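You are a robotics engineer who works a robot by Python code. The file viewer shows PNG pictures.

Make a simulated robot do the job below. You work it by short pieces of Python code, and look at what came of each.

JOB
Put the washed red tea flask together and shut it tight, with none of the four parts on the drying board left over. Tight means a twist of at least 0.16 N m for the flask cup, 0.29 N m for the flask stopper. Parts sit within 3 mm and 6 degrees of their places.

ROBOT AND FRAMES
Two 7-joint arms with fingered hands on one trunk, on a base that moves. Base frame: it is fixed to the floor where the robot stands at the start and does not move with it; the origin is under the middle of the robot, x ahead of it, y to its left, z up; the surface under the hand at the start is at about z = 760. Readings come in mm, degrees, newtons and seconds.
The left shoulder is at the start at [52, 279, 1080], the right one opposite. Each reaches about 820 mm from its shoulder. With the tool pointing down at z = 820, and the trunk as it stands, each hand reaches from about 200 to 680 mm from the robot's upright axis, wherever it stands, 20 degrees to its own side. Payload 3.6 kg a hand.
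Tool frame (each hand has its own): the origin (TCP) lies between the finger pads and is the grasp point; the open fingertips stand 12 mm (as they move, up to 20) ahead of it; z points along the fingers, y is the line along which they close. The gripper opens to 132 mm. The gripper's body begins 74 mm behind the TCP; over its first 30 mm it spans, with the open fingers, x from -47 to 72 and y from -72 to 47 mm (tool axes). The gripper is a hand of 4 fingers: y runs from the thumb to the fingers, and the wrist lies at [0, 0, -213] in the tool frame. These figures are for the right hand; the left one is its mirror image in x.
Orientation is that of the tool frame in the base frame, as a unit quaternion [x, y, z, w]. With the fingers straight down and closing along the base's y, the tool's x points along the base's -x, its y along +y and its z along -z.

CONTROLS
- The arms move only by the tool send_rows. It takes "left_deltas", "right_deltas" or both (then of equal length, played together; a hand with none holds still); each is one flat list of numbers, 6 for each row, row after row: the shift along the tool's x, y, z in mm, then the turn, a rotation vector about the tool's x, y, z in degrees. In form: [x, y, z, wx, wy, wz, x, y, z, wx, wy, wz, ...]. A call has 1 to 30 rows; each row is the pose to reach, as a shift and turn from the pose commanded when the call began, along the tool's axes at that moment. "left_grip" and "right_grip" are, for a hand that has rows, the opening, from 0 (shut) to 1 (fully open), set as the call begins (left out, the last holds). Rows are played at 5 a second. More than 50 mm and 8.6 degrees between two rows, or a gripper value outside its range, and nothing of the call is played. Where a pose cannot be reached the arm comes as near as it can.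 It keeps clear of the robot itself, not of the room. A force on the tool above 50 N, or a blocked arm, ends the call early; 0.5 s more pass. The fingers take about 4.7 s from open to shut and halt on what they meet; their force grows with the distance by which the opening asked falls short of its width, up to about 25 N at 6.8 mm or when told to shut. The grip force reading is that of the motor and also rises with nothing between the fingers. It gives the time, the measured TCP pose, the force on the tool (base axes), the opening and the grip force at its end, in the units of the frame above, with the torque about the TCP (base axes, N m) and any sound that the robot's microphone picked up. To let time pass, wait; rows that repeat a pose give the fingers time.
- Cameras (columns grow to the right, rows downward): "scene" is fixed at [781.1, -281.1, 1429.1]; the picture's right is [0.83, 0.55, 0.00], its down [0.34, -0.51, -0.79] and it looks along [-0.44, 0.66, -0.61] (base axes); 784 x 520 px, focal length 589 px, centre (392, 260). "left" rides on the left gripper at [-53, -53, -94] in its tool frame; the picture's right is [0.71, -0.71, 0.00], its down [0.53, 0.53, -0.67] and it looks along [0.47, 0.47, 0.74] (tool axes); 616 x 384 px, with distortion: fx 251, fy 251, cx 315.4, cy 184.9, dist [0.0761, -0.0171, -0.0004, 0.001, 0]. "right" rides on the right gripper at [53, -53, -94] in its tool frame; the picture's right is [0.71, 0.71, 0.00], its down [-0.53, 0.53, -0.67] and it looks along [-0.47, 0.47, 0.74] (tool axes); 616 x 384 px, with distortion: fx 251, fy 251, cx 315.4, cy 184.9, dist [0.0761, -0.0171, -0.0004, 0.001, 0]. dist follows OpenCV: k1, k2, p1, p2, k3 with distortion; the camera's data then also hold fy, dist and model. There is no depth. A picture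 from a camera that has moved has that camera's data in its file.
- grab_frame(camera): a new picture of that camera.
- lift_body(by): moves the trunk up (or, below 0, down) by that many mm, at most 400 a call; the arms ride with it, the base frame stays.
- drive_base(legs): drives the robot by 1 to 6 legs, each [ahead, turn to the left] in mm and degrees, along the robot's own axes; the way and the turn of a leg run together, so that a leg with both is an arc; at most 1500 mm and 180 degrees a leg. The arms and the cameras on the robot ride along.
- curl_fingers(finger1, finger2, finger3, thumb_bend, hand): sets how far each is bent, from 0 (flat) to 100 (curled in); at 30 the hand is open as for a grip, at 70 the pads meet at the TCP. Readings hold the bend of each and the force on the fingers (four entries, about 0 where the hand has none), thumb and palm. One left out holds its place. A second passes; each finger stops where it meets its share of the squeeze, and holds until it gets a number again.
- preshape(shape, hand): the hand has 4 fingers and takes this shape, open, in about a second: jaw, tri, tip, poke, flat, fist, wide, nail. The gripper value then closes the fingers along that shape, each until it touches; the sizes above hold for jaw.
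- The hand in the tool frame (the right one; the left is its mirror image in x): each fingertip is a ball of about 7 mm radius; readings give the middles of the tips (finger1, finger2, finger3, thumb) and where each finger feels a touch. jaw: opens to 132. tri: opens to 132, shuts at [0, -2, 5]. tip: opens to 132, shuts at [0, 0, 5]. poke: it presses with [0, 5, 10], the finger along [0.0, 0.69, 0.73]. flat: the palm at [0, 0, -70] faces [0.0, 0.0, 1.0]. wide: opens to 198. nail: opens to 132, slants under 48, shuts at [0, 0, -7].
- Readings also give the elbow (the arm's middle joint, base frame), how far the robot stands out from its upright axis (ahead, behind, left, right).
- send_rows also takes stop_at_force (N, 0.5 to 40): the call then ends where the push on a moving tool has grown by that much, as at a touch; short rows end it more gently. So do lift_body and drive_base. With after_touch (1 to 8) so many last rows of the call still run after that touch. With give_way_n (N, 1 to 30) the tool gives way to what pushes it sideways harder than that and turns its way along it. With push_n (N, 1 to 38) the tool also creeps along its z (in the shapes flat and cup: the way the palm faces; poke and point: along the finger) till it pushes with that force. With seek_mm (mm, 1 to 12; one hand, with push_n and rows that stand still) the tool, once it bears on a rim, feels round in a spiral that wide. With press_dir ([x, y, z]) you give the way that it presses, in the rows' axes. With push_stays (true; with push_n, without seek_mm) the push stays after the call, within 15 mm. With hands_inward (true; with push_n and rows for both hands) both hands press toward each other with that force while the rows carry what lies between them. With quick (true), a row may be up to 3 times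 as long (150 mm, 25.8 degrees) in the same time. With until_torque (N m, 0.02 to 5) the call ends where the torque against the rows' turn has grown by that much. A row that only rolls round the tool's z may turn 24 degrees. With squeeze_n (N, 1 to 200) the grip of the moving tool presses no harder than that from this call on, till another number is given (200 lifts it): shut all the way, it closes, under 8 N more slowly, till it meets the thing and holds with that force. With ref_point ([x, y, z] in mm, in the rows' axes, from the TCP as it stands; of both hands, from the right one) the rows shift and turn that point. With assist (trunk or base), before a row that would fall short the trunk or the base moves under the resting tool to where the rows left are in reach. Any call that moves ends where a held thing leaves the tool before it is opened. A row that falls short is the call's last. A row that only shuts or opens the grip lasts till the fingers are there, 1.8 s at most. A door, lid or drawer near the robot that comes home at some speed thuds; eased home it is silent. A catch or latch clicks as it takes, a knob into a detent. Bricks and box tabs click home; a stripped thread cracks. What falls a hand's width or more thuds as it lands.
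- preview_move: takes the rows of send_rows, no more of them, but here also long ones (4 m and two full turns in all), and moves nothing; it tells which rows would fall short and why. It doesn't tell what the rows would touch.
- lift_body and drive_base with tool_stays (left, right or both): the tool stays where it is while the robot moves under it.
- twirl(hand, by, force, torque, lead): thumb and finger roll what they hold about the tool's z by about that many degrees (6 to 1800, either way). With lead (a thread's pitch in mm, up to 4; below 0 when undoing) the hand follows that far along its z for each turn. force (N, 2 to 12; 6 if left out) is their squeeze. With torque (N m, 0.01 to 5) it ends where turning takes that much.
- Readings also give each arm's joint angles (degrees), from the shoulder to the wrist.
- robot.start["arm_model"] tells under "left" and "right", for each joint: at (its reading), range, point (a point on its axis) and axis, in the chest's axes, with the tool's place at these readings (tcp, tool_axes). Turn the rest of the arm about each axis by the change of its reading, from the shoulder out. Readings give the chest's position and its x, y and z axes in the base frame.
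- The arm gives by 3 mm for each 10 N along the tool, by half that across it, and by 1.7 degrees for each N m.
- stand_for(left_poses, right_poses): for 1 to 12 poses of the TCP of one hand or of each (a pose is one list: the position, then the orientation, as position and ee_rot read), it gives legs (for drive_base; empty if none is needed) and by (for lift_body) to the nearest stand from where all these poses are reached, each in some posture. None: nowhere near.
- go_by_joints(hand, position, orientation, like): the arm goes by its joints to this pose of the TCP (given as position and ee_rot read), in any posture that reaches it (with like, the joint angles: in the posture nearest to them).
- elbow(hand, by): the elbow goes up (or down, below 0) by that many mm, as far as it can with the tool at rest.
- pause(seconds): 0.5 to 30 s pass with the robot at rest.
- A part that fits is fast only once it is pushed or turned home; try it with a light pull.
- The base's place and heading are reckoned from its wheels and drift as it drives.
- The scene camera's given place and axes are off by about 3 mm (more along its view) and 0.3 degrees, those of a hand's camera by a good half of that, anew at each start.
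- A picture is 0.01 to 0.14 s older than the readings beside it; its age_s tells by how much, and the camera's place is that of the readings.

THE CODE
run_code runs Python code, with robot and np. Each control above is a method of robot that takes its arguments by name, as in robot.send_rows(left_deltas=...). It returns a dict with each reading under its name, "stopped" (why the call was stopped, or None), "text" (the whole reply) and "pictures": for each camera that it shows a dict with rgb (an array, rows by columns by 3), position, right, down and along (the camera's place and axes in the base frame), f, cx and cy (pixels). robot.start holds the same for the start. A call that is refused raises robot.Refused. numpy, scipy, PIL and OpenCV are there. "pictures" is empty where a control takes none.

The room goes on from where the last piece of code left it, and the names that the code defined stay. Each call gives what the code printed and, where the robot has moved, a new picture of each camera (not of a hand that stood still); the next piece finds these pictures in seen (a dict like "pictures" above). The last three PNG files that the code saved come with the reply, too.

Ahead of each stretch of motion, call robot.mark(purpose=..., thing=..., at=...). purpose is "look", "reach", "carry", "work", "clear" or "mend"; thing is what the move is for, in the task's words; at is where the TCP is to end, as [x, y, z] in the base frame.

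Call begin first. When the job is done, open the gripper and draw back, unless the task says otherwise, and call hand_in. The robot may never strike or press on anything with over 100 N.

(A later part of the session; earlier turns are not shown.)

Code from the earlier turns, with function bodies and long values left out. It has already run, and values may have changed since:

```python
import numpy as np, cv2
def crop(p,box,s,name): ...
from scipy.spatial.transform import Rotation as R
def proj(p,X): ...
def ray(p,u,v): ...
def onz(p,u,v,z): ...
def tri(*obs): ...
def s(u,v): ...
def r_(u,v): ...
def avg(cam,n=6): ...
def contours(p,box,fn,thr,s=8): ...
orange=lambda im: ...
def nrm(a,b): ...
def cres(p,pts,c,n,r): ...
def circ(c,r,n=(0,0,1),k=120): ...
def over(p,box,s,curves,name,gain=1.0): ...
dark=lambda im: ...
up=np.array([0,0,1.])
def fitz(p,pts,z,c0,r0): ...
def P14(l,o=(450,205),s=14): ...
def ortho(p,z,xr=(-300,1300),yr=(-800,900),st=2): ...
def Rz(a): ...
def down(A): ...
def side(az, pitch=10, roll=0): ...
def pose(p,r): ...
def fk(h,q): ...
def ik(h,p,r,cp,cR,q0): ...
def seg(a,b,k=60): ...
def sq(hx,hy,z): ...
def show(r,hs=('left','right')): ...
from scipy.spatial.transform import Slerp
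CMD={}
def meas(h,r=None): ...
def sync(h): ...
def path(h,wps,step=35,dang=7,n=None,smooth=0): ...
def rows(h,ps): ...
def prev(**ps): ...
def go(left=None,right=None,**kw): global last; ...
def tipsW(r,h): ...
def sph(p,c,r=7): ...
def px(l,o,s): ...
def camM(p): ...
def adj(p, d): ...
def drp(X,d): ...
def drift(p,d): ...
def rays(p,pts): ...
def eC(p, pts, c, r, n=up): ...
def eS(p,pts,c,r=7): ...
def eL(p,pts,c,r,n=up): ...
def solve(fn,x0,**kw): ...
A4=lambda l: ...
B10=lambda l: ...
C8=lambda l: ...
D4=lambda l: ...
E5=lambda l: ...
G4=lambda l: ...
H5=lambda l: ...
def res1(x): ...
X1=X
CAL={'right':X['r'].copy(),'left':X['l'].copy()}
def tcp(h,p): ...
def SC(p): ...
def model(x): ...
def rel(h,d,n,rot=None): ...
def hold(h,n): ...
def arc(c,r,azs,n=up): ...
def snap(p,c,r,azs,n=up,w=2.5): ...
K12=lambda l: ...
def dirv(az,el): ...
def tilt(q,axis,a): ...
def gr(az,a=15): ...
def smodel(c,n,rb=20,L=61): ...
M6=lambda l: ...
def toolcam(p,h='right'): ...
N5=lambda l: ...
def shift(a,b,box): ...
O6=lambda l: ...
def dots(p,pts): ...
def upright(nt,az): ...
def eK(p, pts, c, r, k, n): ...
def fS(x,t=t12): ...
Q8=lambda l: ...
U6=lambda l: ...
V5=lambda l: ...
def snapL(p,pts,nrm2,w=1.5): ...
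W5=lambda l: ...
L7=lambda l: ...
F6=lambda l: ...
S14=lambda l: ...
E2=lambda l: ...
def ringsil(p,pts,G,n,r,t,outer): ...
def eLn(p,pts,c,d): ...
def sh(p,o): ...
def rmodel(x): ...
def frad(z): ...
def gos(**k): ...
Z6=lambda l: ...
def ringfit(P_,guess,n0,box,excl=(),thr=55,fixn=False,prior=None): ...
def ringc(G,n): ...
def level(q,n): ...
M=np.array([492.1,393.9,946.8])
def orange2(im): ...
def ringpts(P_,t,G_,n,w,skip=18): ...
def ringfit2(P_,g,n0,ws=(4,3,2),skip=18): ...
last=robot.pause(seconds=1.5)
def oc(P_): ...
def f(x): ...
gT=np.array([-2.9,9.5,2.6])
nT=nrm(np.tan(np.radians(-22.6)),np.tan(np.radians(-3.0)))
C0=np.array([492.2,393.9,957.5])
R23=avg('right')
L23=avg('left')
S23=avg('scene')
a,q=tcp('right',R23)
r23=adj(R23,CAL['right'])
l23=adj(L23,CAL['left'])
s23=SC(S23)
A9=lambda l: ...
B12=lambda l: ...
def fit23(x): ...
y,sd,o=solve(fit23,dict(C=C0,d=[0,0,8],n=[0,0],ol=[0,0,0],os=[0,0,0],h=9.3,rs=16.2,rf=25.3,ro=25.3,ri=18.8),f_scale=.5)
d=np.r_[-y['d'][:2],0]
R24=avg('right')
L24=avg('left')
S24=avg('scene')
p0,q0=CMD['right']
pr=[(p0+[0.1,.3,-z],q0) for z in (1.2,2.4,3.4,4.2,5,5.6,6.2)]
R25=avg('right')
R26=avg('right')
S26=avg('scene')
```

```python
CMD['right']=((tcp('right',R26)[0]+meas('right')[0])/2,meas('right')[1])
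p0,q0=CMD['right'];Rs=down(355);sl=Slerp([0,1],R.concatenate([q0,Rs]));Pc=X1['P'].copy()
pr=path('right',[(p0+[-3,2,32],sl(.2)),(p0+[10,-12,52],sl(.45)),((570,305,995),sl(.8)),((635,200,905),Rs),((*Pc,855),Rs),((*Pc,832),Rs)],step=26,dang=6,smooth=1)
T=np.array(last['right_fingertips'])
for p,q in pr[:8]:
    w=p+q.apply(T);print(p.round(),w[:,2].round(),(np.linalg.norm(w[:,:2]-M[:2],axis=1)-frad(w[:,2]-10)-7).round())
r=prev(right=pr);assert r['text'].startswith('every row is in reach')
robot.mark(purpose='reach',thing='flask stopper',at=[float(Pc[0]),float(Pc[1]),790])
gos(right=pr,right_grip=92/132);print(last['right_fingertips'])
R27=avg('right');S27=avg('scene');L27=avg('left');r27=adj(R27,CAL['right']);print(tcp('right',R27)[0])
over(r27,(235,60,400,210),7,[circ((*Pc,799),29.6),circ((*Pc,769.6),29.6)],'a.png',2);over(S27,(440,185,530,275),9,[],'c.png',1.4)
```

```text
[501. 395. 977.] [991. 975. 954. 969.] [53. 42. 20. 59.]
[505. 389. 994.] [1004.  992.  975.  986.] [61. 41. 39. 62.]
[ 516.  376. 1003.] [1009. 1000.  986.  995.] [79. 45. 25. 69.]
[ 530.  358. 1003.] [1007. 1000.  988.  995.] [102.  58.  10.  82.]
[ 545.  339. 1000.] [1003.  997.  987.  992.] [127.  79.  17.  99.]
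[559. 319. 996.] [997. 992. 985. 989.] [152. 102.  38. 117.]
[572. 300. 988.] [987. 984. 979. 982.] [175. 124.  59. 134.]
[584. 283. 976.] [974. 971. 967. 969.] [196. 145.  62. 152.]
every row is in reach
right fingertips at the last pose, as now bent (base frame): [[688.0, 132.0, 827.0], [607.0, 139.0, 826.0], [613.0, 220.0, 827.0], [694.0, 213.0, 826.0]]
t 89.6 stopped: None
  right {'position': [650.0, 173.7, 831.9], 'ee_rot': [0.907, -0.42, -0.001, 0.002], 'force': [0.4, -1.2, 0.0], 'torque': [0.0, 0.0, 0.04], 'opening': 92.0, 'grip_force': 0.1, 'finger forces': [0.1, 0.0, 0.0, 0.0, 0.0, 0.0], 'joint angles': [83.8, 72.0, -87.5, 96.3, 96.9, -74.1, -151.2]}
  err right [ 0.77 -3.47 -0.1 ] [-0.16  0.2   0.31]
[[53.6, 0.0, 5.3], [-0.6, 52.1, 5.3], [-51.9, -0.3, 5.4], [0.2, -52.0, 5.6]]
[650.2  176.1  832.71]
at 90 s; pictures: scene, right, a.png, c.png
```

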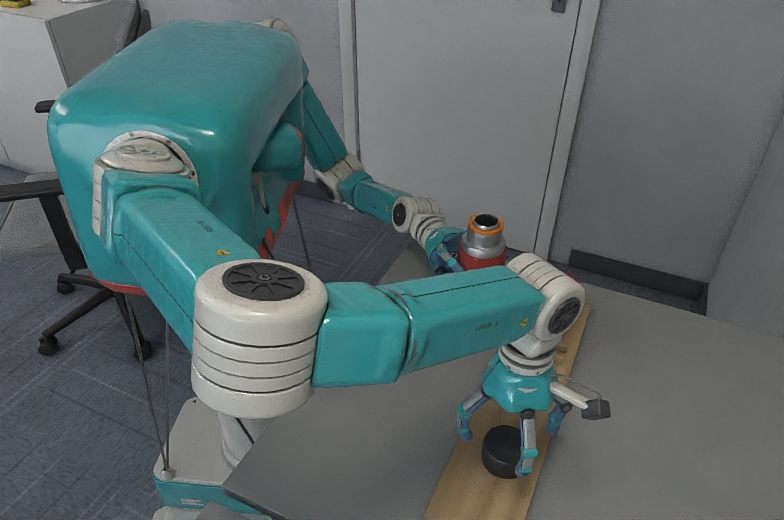

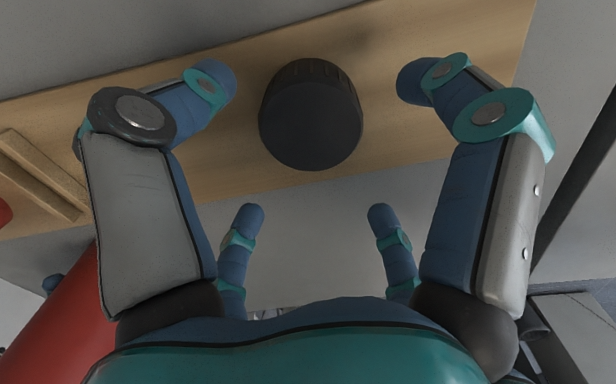

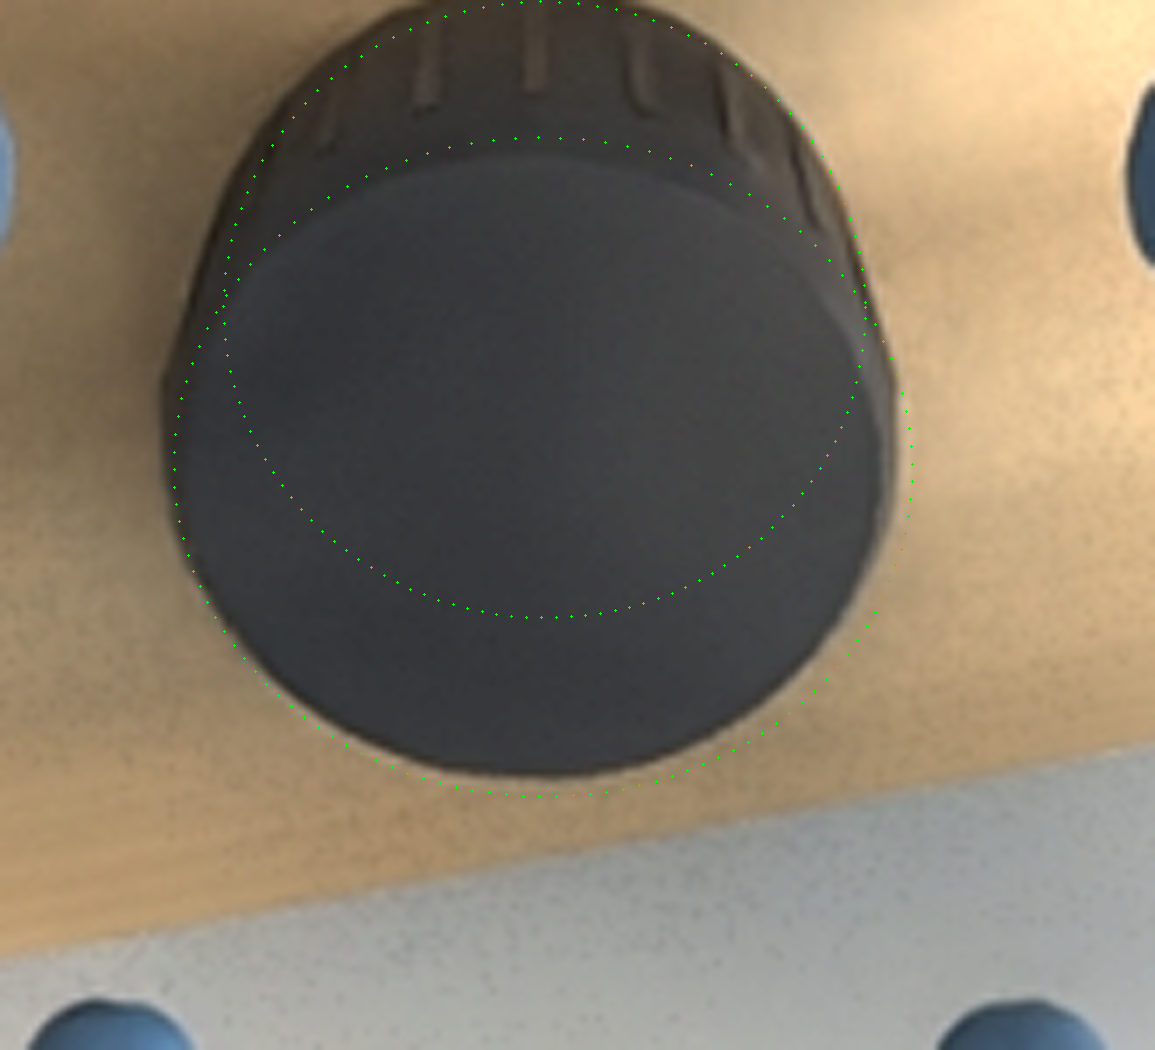

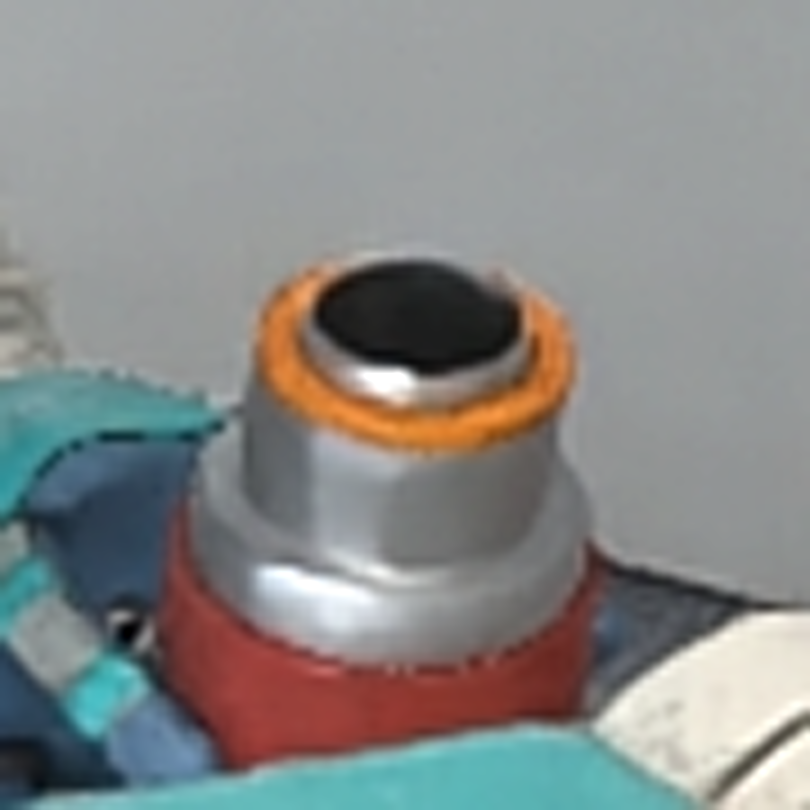

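```python
Pc=np.array([649.6,178.3]);CMD['right']=(tcp('right',R27)[0],meas('right')[1])
pr=[(np.r_[Pc,z],Rs) for z in (824,814,804,796,791.5,790)]
gos(right=pr,right_grip=70/132)
R28a=avg('right')
gos(right=hold('right',4),right_grip=0.0,squeeze_n=18);print(last['right_fingertips'],last.get('right_touch'),last.get('right_mean force'))
R28=avg('right');S28=avg('scene');print(tcp('right',R28)[0]);st28=last
t=toolcam(R28);over(t,(225,70,410,230),6,[circ((0,0,-9),28),circ((0,0,20.4),29.6)],'a.png',2)
```

```text
t 91.3 stopped: None
  right {'position': [648.9, 176.9, 790.1], 'ee_rot': [0.905, -0.425, 0.001, 0.0], 'force': [0.4, -0.1, 0.2], 'torque': [-0.02, 0.0, -0.01], 'opening': 69.0, 'grip_force': 0.0, 'finger forces': [0.0, 0.0, 0.0, 0.0, 0.1, 0.0], 'joint angles': [81.1, 69.5, -90.4, 95.2, 94.1, -68.7, -149.6]}
  err right [-0.7 -1.4  0.1] [-0.05 -0.1  -0.31]
t 93.4 stopped: None
  right {'position': [649.0, 176.9, 790.1], 'ee_rot': [0.905, -0.425, 0.001, 0.001], 'force': [-0.9, 0.0, 0.7], 'torque': [-0.01, 0.02, -0.02], 'opening': 53.1, 'grip_force': 18.3, 'finger forces': [16.0, 16.1, 16.3, 0.0, 17.4, 0.1], 'joint angles': [81.1, 69.5, -90.4, 95.2, 94.1, -68.7, -149.6]}
  err right [-0.6 -1.4  0.1] [-0.15 -0.06 -0.31]
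[[33.1, 0.2, 5.3], [0.4, 34.3, 5.0], [-33.0, 1.0, 5.0], [0.9, -33.5, 5.3]] [[30.5, 0.7, 4.6], [0.0, 29.5, 5.2], [-28.6, 0.6, 5.4], [-0.3, -28.9, 5.8]] [0.32, -0.2, 0.07]
[648.88 179.77 790.01]
at 93 s; pictures: scene, right, a.png
```

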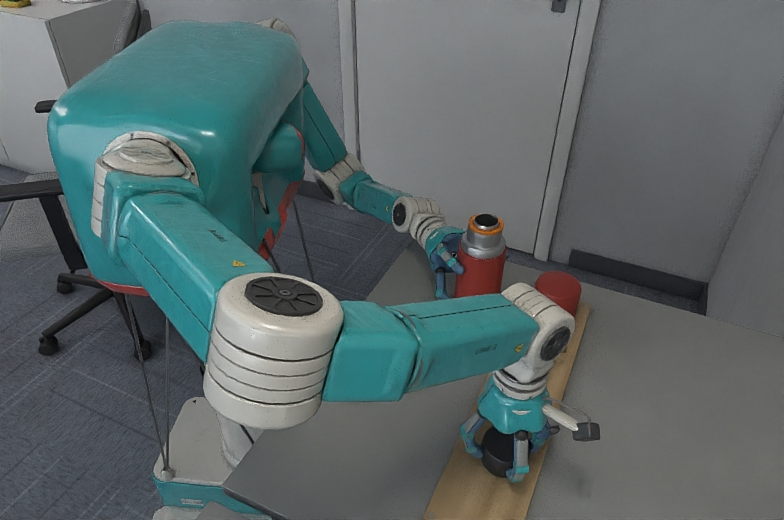

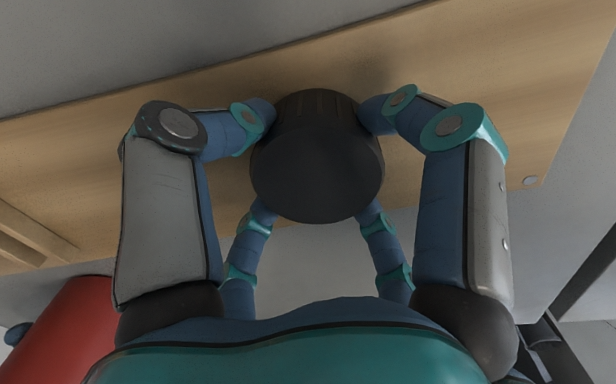

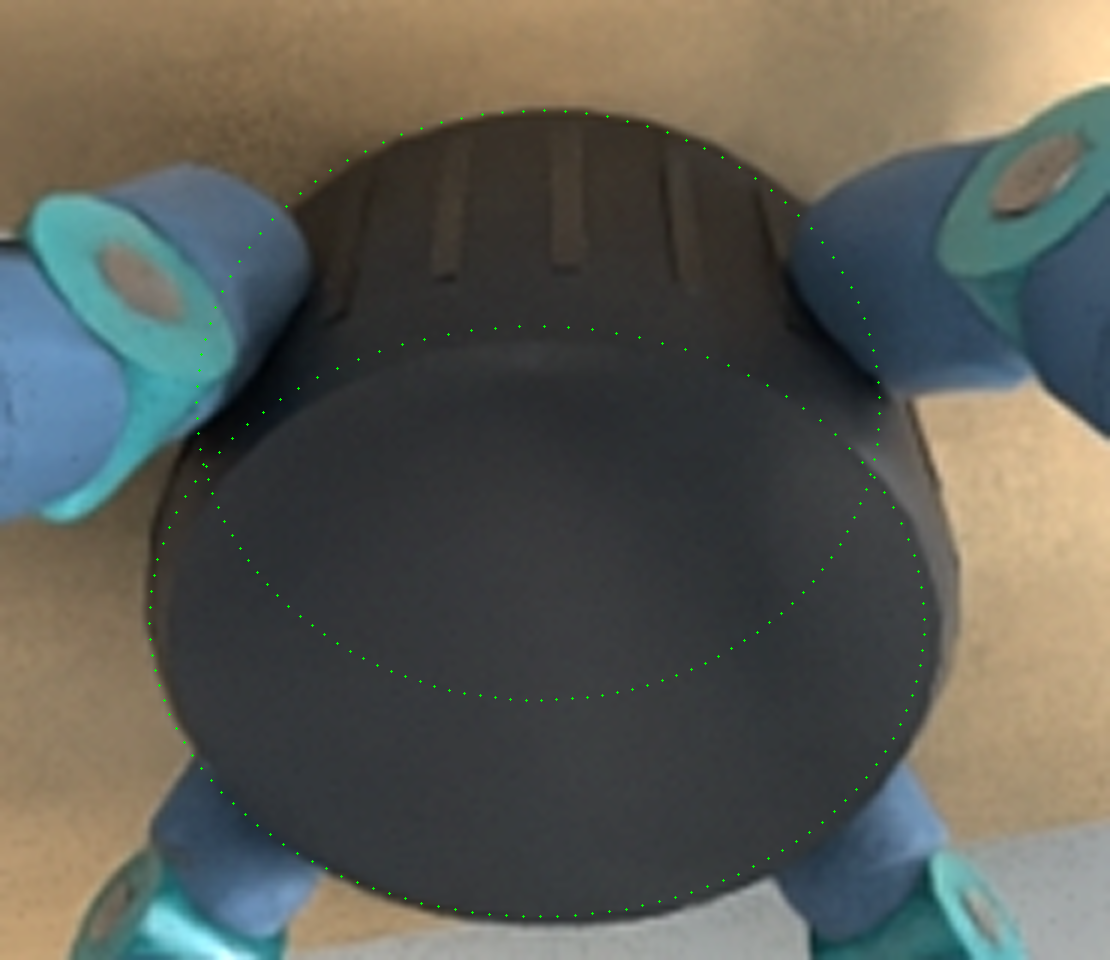

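```python
pT=np.array([.6,.7,20.5]);Rs2=down(383);M=np.array([491.9,394.0,946.8])
pe=np.r_[M[:2],965]-Rs2.apply(pT);sl=Slerp([0,1],R.concatenate([Rs,Rs2]))
pr=[(np.r_[Pc,795],Rs)];sv=CMD['right'];CMD['right']=pr[0]
pr+=path('right',[((*Pc,830),Rs),((620,220,930),sl(.35)),((550,320,1005),sl(.8)),(pe+[12,-16,22],Rs2),(pe+[0,0,8],Rs2)],step=24,smooth=2)+[(pe+[0,0,3],Rs2),(pe,Rs2)];CMD['right']=sv
r=prev(right=pr);assert r['text'].startswith('every row is in reach')
robot.mark(purpose='carry',thing='flask stopper',at=[float(v) for v in pe-[0,0,28]])
gos(right=pr);print(last['right_fingertips'],last.get('right_touch'));print([l for l in last['text'].split('\n') if 'allow' in l])
R29=avg('right');S29=avg('scene');L29=avg('left');r29=adj(R29,CAL['right']);a,q=tcp('right',R29);print(a)
def fmodel(m):return [circ((*m[:2],924.7),31.4),circ((*m[:2],924.7),25.3),circ((*m[:2],910.4),31.4),circ((*m[:2],949),25.3)]
over(r29,(235,30,400,180),7,fmodel(M)+[circ(a+q.apply(pT),29.6)],'a.png',1.5);over(S29,(440,160,540,265),10,[],'c.png',1.4);over(L29,(500,80,616,270),6,[],'b.png',1.4)
```

```text
every row is in reach
right fingertips at the last pose, as now bent (base frame): [[522.0, 383.0, 979.0], [479.0, 364.0, 979.0], [461.0, 408.0, 979.0], [504.0, 426.0, 979.0]]
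t 97.9 stopped: None
  right {'position': [492.5, 396.2, 985.0], 'ee_rot': [0.981, -0.192, 0.002, -0.001], 'force': [0.2, -0.3, -0.9], 'torque': [0.02, 0.01, -0.01], 'opening': 53.1, 'grip_force': 17.6, 'finger forces': [15.8, 16.2, 16.2, 0.0, 17.5, 0.0], 'joint angles': [107.1, 42.3, -79.9, 92.6, 108.6, -88.8, -147.0]}
  err right [ 0.89  1.33 -0.5 ] [ 0.07 -0.25 -0.15]
[[33.1, 0.2, 5.3], [0.8, 33.1, 5.4], [-33.0, 1.0, 5.0], [0.9, -33.5, 5.3]] [[30.3, 0.1, 4.2], [-0.1, 29.7, 4.8], [-29.1, 0.7, 3.9], [0.6, -28.6, 3.8]]
["right joints allow a turn about the tool's z of: [350.0, -20.0]"]
[491.34 396.89 984.81]
at 98 s; pictures: scene, right, a.png, c.png, b.png
```

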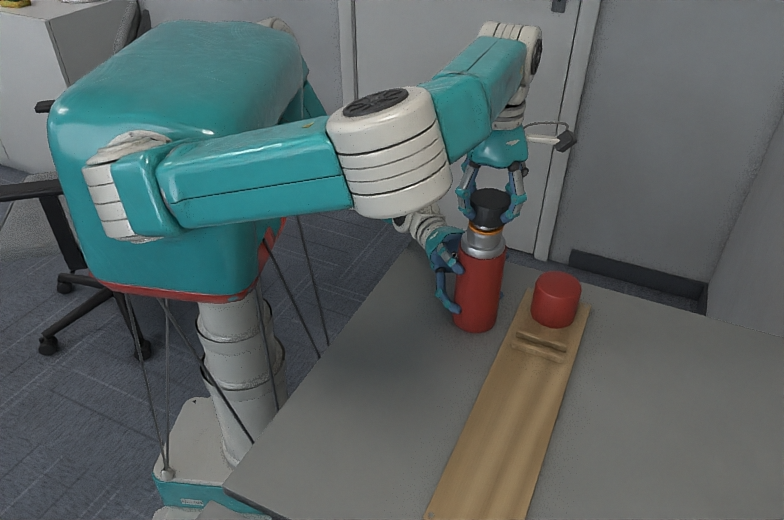

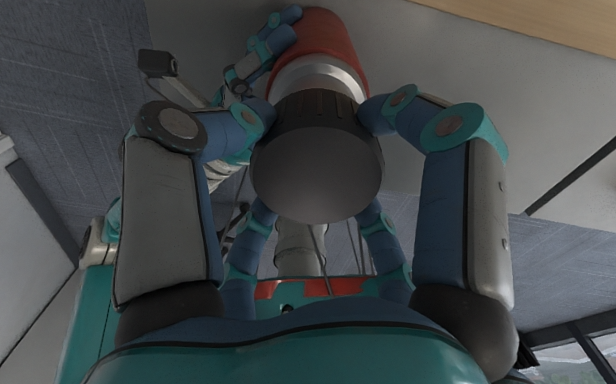

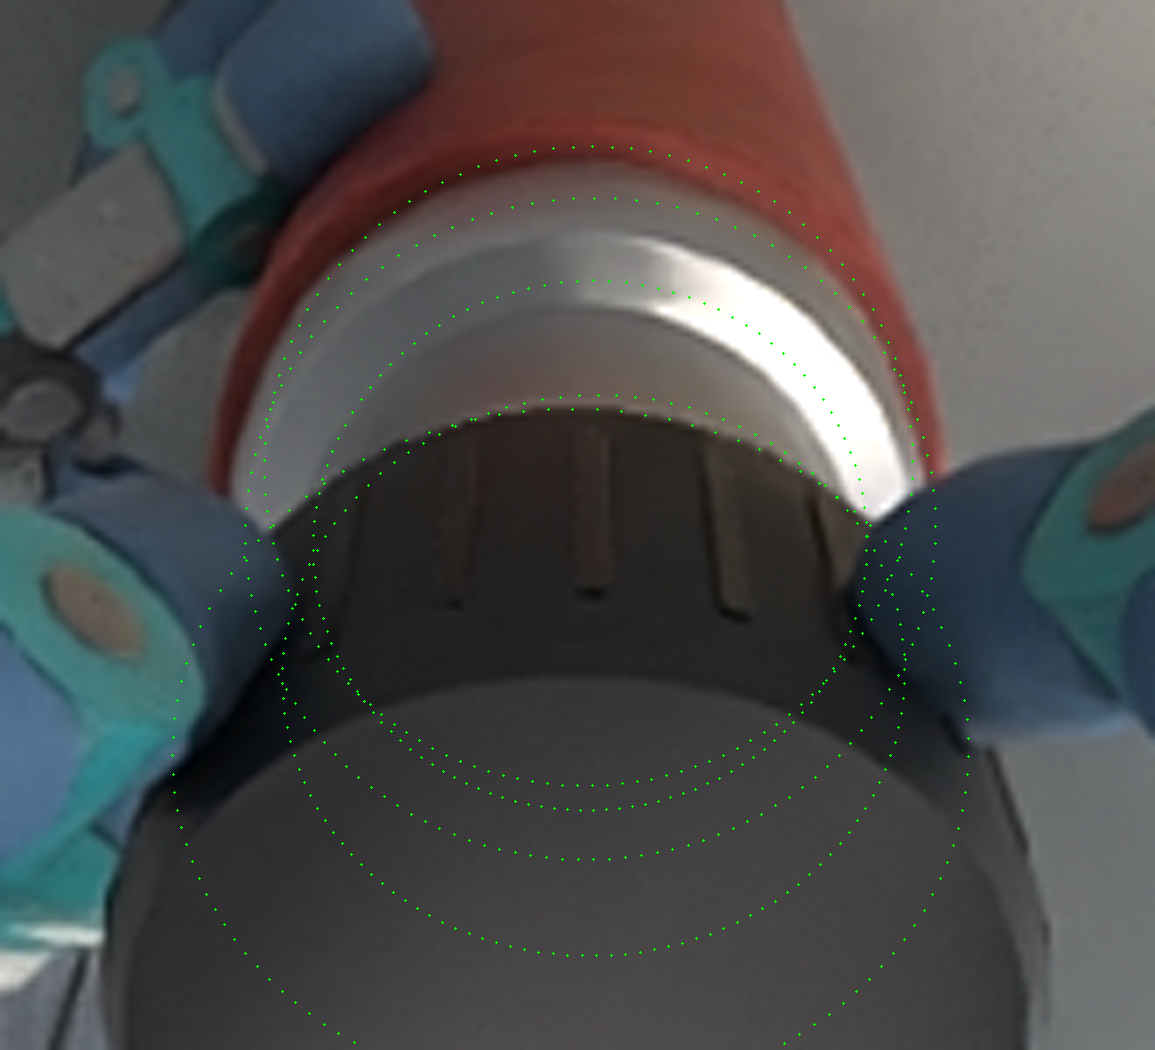

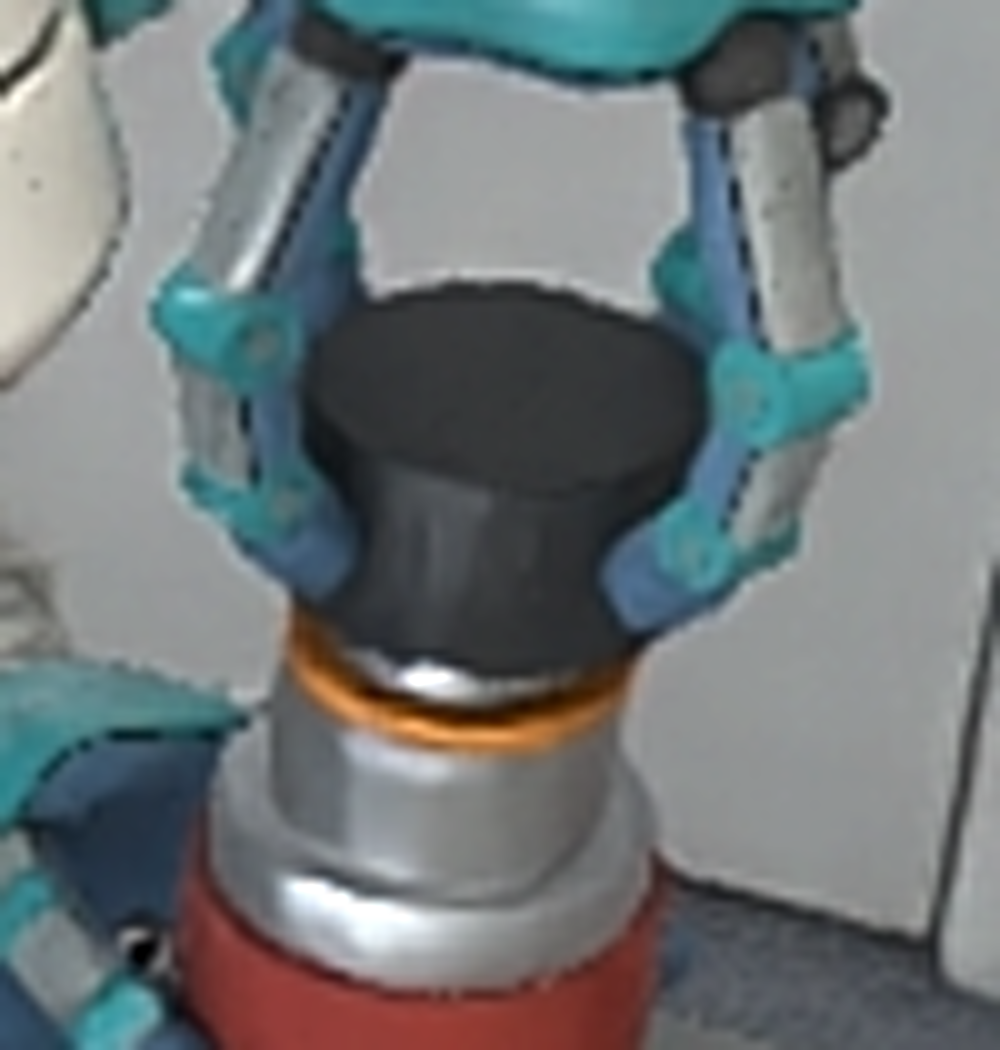

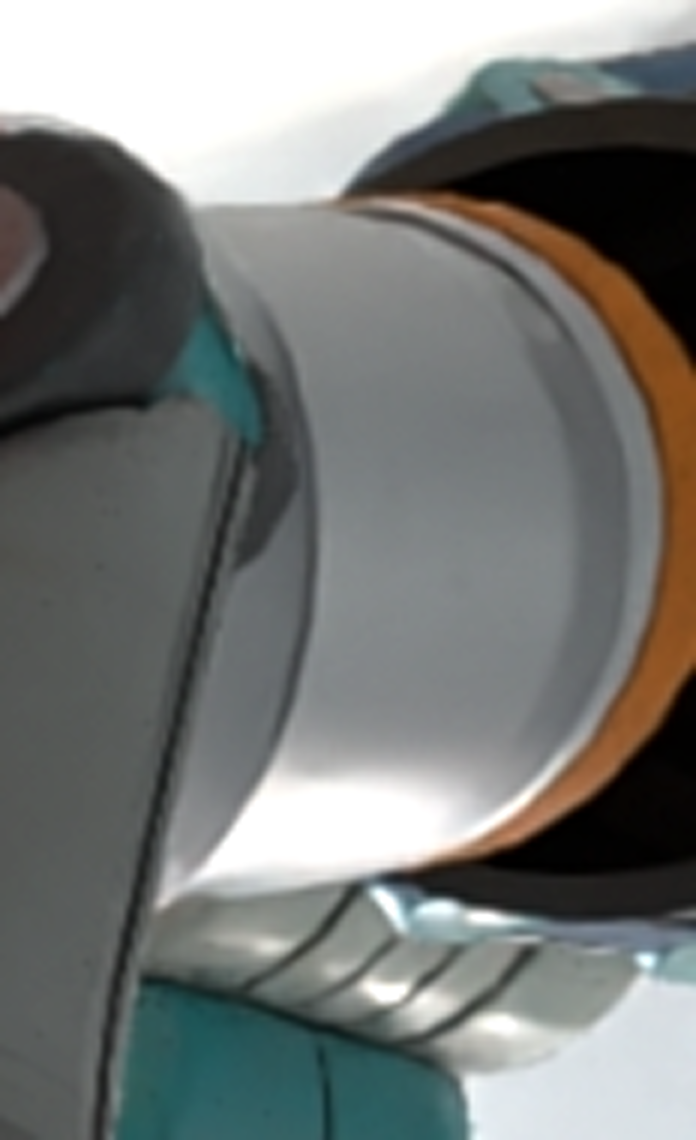

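```python
l29=adj(L29,CAL['left']);s29=SC(S29);A7=lambda l:px(l,(235,30),7);B10b=lambda l:px(l,(440,160),10)
def fit29(x):
    m=x['M'];g=np.r_[m+x['d'],x['z']];l=sh(l29,x['ol']);s=sh(s29,x['os']);rg=np.r_[m+x['dr'],950.5]
    return [x['ol']/3,x['os']/1.5,(m-M[:2])/2,(g-(a+q.apply(pT)))/.7,(x['zsh']-924.7)/1.5,(x['rn']-25.3)/.3,(x['rsh']-31.4)/.4,(x['ro']-29.6)/.2,
      eC(r29,A7([(262,470),(310,370),(400,285),(500,242),(590,232),(700,255),(800,320),(870,400),(908,480)]),(*m,x['zsh']),x['rsh']),eC(r29,A7([(335,450),(400,365),(490,318),(580,304),(680,322),(770,378),(830,460)]),(*m,x['zsh']),x['rn']),
      eC(r29,A7([(290,510),(380,455),(480,418),(580,407),(690,422),(790,463),(860,510)]),g,x['ro']),eL(r29,A7([(130,820),(108,890),(1000,770),(1035,880)]),g,x['ro']),
      eC(l,U6([(370,178),(450,132),(540,105),(630,97),(690,100),(430,895),(500,912),(590,918),(680,912)]),g,x['ro']),eC(l,U6([(490,178),(570,153),(640,146),(690,150),(500,865),(590,873),(680,864)]),g,x['ri']),
      eL(l,U6([(225,207),(275,206),(215,893),(250,893)]),(*m,935),x['rn']),eC(l,U6([(520,280),(590,370),(626,490),(618,620),(570,735)]),(*m,x['zm']),x['rn']),ringsil(l,U6([(360,199),(430,193),(520,210),(610,262),(680,345),(690,675),(620,775),(540,832),(450,860)]),np.r_[rg[:2],x['zm']+3.3],up,25.3,3.4,1),
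      eC(s,B10b([(305,385),(345,318),(420,288),(490,281),(580,294),(660,325),(712,400),(660,462),(570,490),(470,487),(370,455)]),g+[0,0,29.5],28.3),eL(s,B10b([(275,690),(270,760),(622,725),(615,790)]),(*m,935),x['rn']),eL(s,B10b([(210,800),(657,830)]),(*m,920),x['rsh'])]
y,sd,o=solve(fit29,dict(M=M[:2],d=[0,0],dr=[0,0],z=964,ol=[0,0,0],os=[0,0,0],zsh=924.7,rn=25.3,rsh=31.4,ro=29.6,ri=26.3,zm=947),f_scale=.5)
print({k:np.round(v,2).tolist() for k,v in y.items()},o.fun.std());print({k:np.round(v,2).tolist() for k,v in sd.items()});print([np.round(e,1) for e in fit29(y)[8:]])
```

```text
{'M': [489.73, 394.12], 'd': [2.01, 1.71], 'dr': [0.83, 0.63], 'z': 964.29, 'ol': [1.31, 1.72, 4.48], 'os': [-1.58, -0.06, 0.35], 'zsh': 924.78, 'rn': 25.42, 'rsh': 30.78, 'ro': 29.72, 'ri': 26.28, 'zm': 946.73} 0.4729833863349783
{'M': [0.42, 0.37], 'd': [0.34, 0.46], 'dr': [0.51, 0.6], 'z': 0.61, 'ol': [0.7, 1.21, 1.54], 'os': [0.92, 1.33, 1.08], 'zsh': 1.2, 'rn': 0.27, 'rsh': 0.4, 'ro': 0.26, 'ri': 0.43, 'zm': 1.38}
[array([-0.8, -0.4, -0.1,  0.1,  0.2, -0.1, -0.8, -0.5,  0.2]), array([-0.3,  0.3,  0.2,  0.1,  0. , -0.2, -0.2]), array([-0. , -0.5, -0.1,  0.1,  0. , -0.1,  0.2]), array([0.8, 0.7, 0.5, 0.3]), array([ 0.2,  0.5,  0.3, -0.3, -0.5,  0.2,  0. , -0.3, -0.1]), array([-1. , -0.3,  0.1,  0.1, -0.1,  0.2,  0.6]), array([0.4, 0.4, 0.1, 0.1]), array([ 0.1,  0. , -0. , -0.1, -0.1]), array([-0.6, -0.1,  0.1,  0.1,  0.1,  0.1,  0.2, -0.1, -0.8]), array([-0. , -0.6, -0.3, -0.1, -0.1,  0.3,  0.3, -0.2, -0. , -0. ,  0. ]), array([ 0. , -0.1, -0.2, -0. ]), array([1.8, 1. ])]
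at 98 s; pictures: none, as the robot has not moved
```

```python
Y29=y;p0,q0=CMD['right'];d=np.array([-1.6,-1.4,0])
pr=[(p0+d*min(1,(i+1)/2)-[0,0,z],q0) for i,z in enumerate([2.5,5.5,8,9.8])]
gos(right=pr,stop_at_force=4)
R30=avg('right');S30=avg('scene');L30=avg('left');r30=adj(R30,CAL['right']);a,q=tcp('right',R30);print(a)
over(r30,(235,30,400,180),7,[],'a.png',1.5);over(L30,(500,80,616,270),6,[],'b.png',1.4)
def align(Rp_,Lp_,ro,zguess,pt,azR,azN=None):
    r=adj(Rp_,CAL['right']);a,q=tcp('right',Rp_);g0=a+q.apply(pt);l=sh(adj(Lp_,CAL['left']),Y29['ol']+(L29['position']-Lp_['position']))
    x=dict(M=g0[:2],d=[0,0],z=g0[2],ol=np.r_[g0[:2]-Y29['M'],0]);azs=azR+np.arange(-50,51,10)
    for w in (3.5,2):
        g=np.r_[x['M']+x['d'],x['z']];ll=sh(l,x['ol'])
        p1=snap(r,(*x['M'],Y29['zsh']),Y29['rsh'],azs,w=w);p2=snap(r,(*x['M'],Y29['zsh']),Y29['rn'],azs,w=w);p3=snap(r,g,ro,azR+np.arange(-36,37,9),w=w)
        p4=snap(ll,g,ro,[10,20,30,40,195,205,215],w=w);p5=snap(ll,(*x['M'],Y29['zm']),Y29['rn'],[70,85,100,115,130,145,160],w=1.5);p6=snapL(Lp_,U6([(225,207),(215,893)]),(0,1))
        def ff(x):
            g=np.r_[x['M']+x['d'],x['z']];ll=sh(l,x['ol'])
            return [(g-g0)/.5,(x['ol']-np.r_[x['M']-Y29['M'],0])/.5,eC(r,p1,(*x['M'],Y29['zsh']),Y29['rsh']),eC(r,p2,(*x['M'],Y29['zsh']),Y29['rn']),eC(r,p3,g,ro),eC(ll,p4,g,ro),eC(ll,p5,(*x['M'],Y29['zm']),Y29['rn']),eL(ll,p6,(*x['M'],935),Y29['rn'])]
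        x,sd,o=solve(ff,x,f_scale=.5)
    print(x,[np.round(e,1) for e in ff(x)[2:]]);return x
y=align(R30,L30,29.72,954.5,pT,23)
```

```text
t 99.2 stopped: None
  right {'position': [490.2, 394.5, 976.1], 'ee_rot': [0.981, -0.193, 0.002, -0.001], 'force': [0.4, 0.4, -0.5], 'torque': [-0.02, -0.01, 0.02], 'opening': 53.1, 'grip_force': 18.3, 'finger forces': [15.9, 16.1, 16.3, 0.0, 17.2, 0.1], 'joint angles': [106.3, 42.5, -80.1, 94.0, 107.8, -87.9, -146.1]}
  err right [0.19 1.03 0.4 ] [ 0.07 -0.25 -0.26]
[489.   395.45 975.04]
{'M': array([490.01, 394.83]), 'd': array([-0.58, -0.42]), 'z': np.float64(954.6209594139802), 'ol': array([0.11, 0.47, 0.  ])} [array([-0.2,  0.2,  0.2, -0. ,  0.4, -0.4, -0.2, -0.6, -0.5,  1.5,  1.6]), array([ 0.2,  0.2,  0.2,  0.1,  0.1,  0.1, -0.1, -0.1,  0.2,  0.2, -0. ]), array([ 1.4, -0.2, -0.3, -0.2,  0.1, -0. , -0.3, -0.1, -0.2]), array([ 1.6, -0.4,  1.5,  0. , -0.1,  0.1, -0.2]), array([ 0.2, -0.2, -0.1, -0.2, -0.1,  0.6,  0.3]), array([0.4, 0.3])]
at 99 s; pictures: scene, right, a.png, b.png
```

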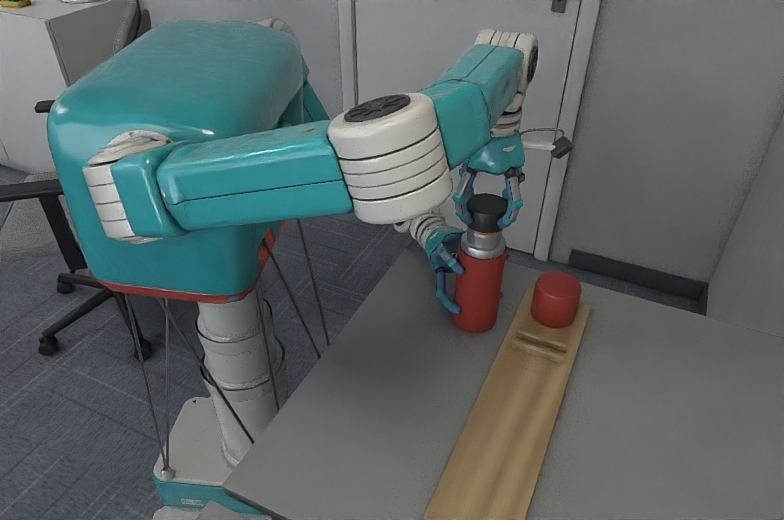

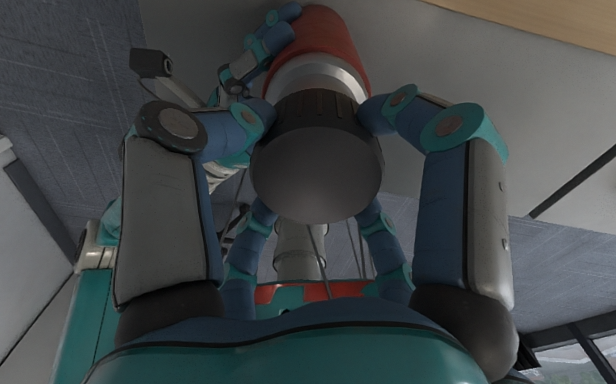

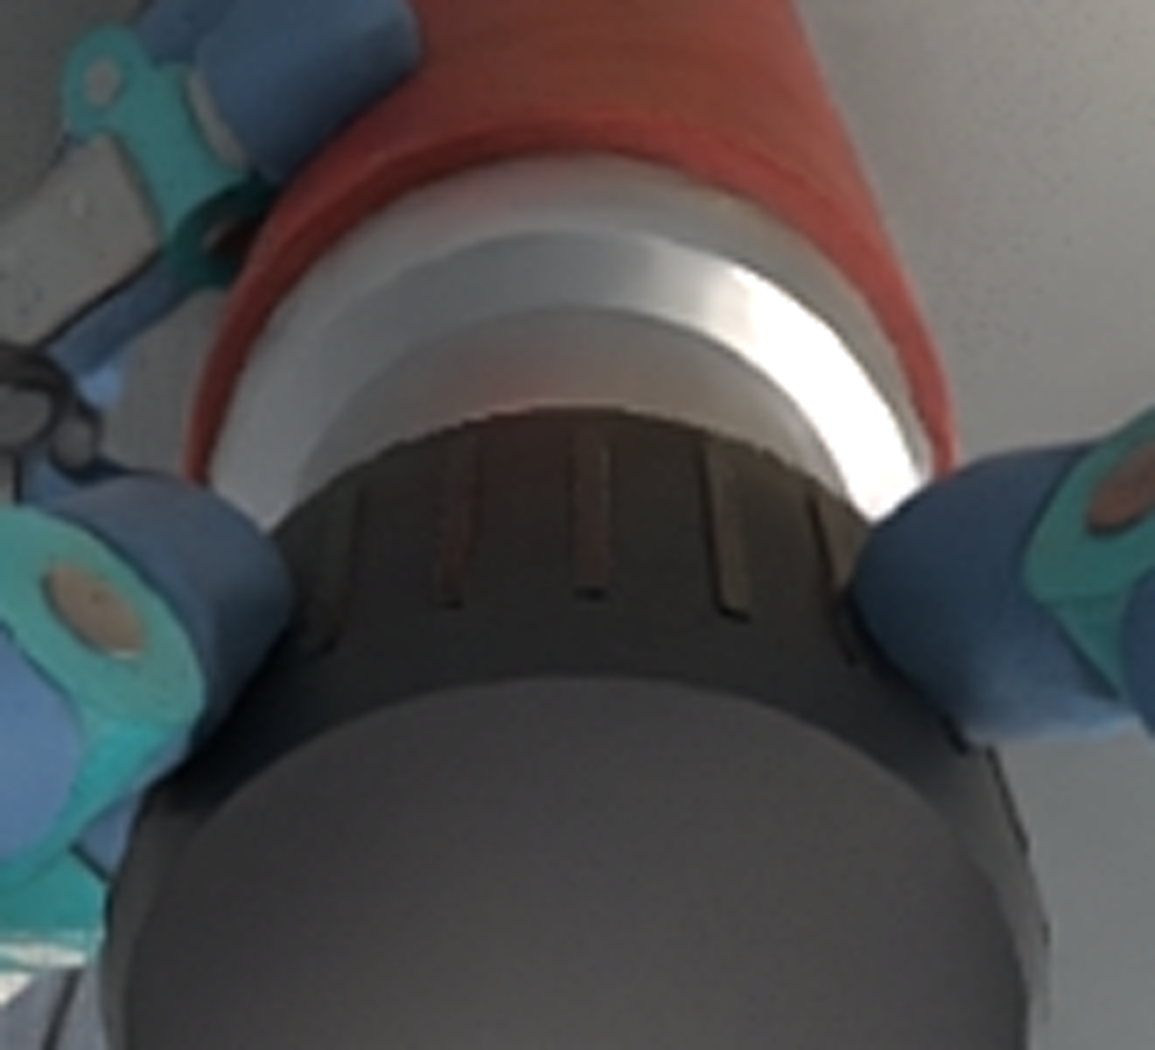

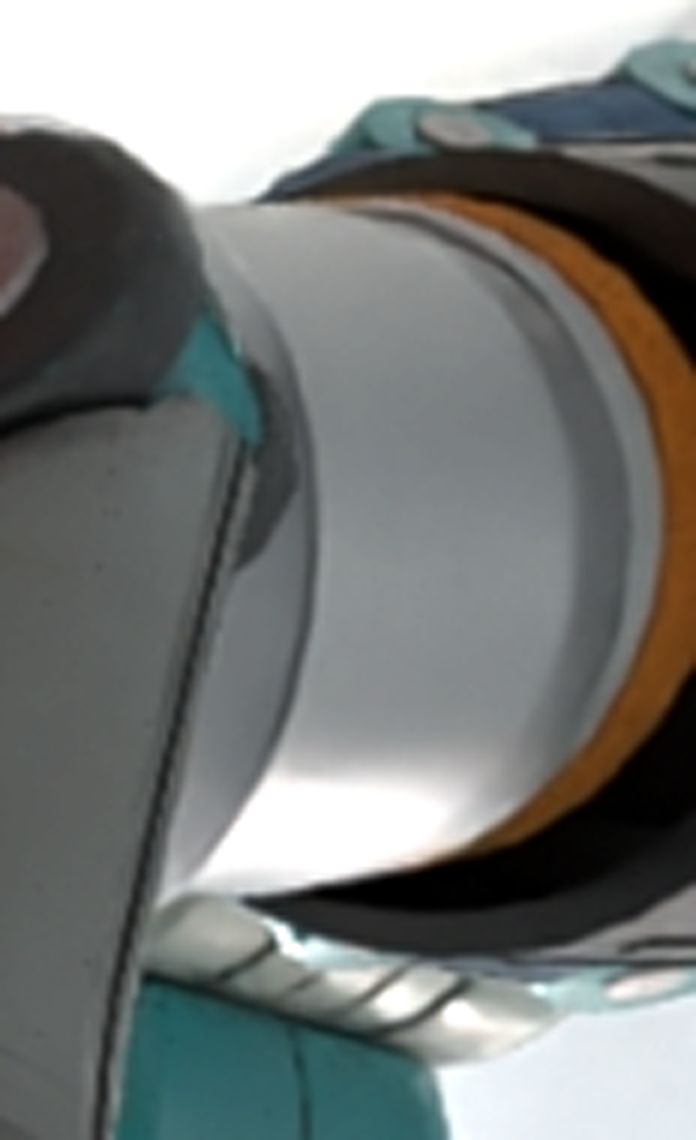

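```python
p0,q0=CMD['right'];d=np.array([1.0,.7,0])
zs=[.5,1.5,2.5,3.5,4.5,5.5,6.5,7.5,8.5,9.7,11,12.2,13.4,14.6,15.8,17,18.2,19.4,20.6,21.8,23]
pr=[(p0+d*(1 if z<5 else .65)-[0,0,z],q0) for z in zs]
go(right=pr,stop_at_force=4);print(last['right_fingertips'],last.get('right_touch'),last['left_force'],last['left_torque'])
R31=avg('right');S31=avg('scene');L31=avg('left');print(tcp('right',R31)[0])
over(R31,(235,30,400,180),5,[],'a.png',1.5);over(L31,(500,80,616,270),5,[],'b.png',1.4);over(S31,(440,160,540,265),8,[],'c.png',1.4)
y=align(R31,L31,29.72,0,pT,23)
```

```text
t 102.3 stopped: stopped in row 13 (right hand): the force on the tool changed by as much as was asked; the commanded pose now lies on the row's line, as far along as the tool got
  right {'position': [490.2, 393.6, 965.4], 'ee_rot': [0.981, -0.193, 0.002, -0.002], 'force': [1.1, 0.4, 1.2], 'torque': [0.03, -0.03, -0.01], 'opening': 53.2, 'grip_force': 18.0, 'finger forces': [17.0, 15.9, 16.8, 0.1, 17.3, 0.1], 'joint angles': [105.2, 42.2, -80.4, 94.5, 106.7, -87.1, -145.7]}
  err right [0. 0. 0.] [0. 0. 0.]
[[33.1, 0.2, 5.3], [-0.4, 33.2, 5.8], [-33.0, 1.0, 5.0], [0.9, -33.5, 5.3]] [[30.3, 0.0, 5.1], [0.2, 29.8, 5.6], [-29.6, 0.0, 5.7], [0.3, -28.7, 5.2]] [-1.3, 0.2, 1.7] [0.01, -0.09, 0.01]
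[488.54 396.28 966.11]
{'M': array([488.77, 394.75]), 'd': array([0.16, 0.37]), 'z': np.float64(945.539075051422), 'ol': array([-0.9 ,  0.65,  0.14])} [array([-0. , -0. ,  0.2,  0.6, -0.2, -0.2, -0. ,  0.2,  0.2,  0.3,  1.7]), array([-0.1,  0.1,  0.1,  0.9,  0.2, -0.9, -0.4,  0.1, -1.1, -1.6, -0. ]), array([-0.1,  1.7, -0.3, -0.1,  0.2, -0.1, -0. , -0.1, -0.2]), array([ 1.2,  1.3, -0.4, -0.5,  0.1,  0.7, -1.3]), array([-0.1,  0.1, -0.1, -0.3, -0.1,  0.2,  0.6]), array([0.7, 0.4])]
at 102 s; pictures: scene, right, a.png, b.png, c.png
```

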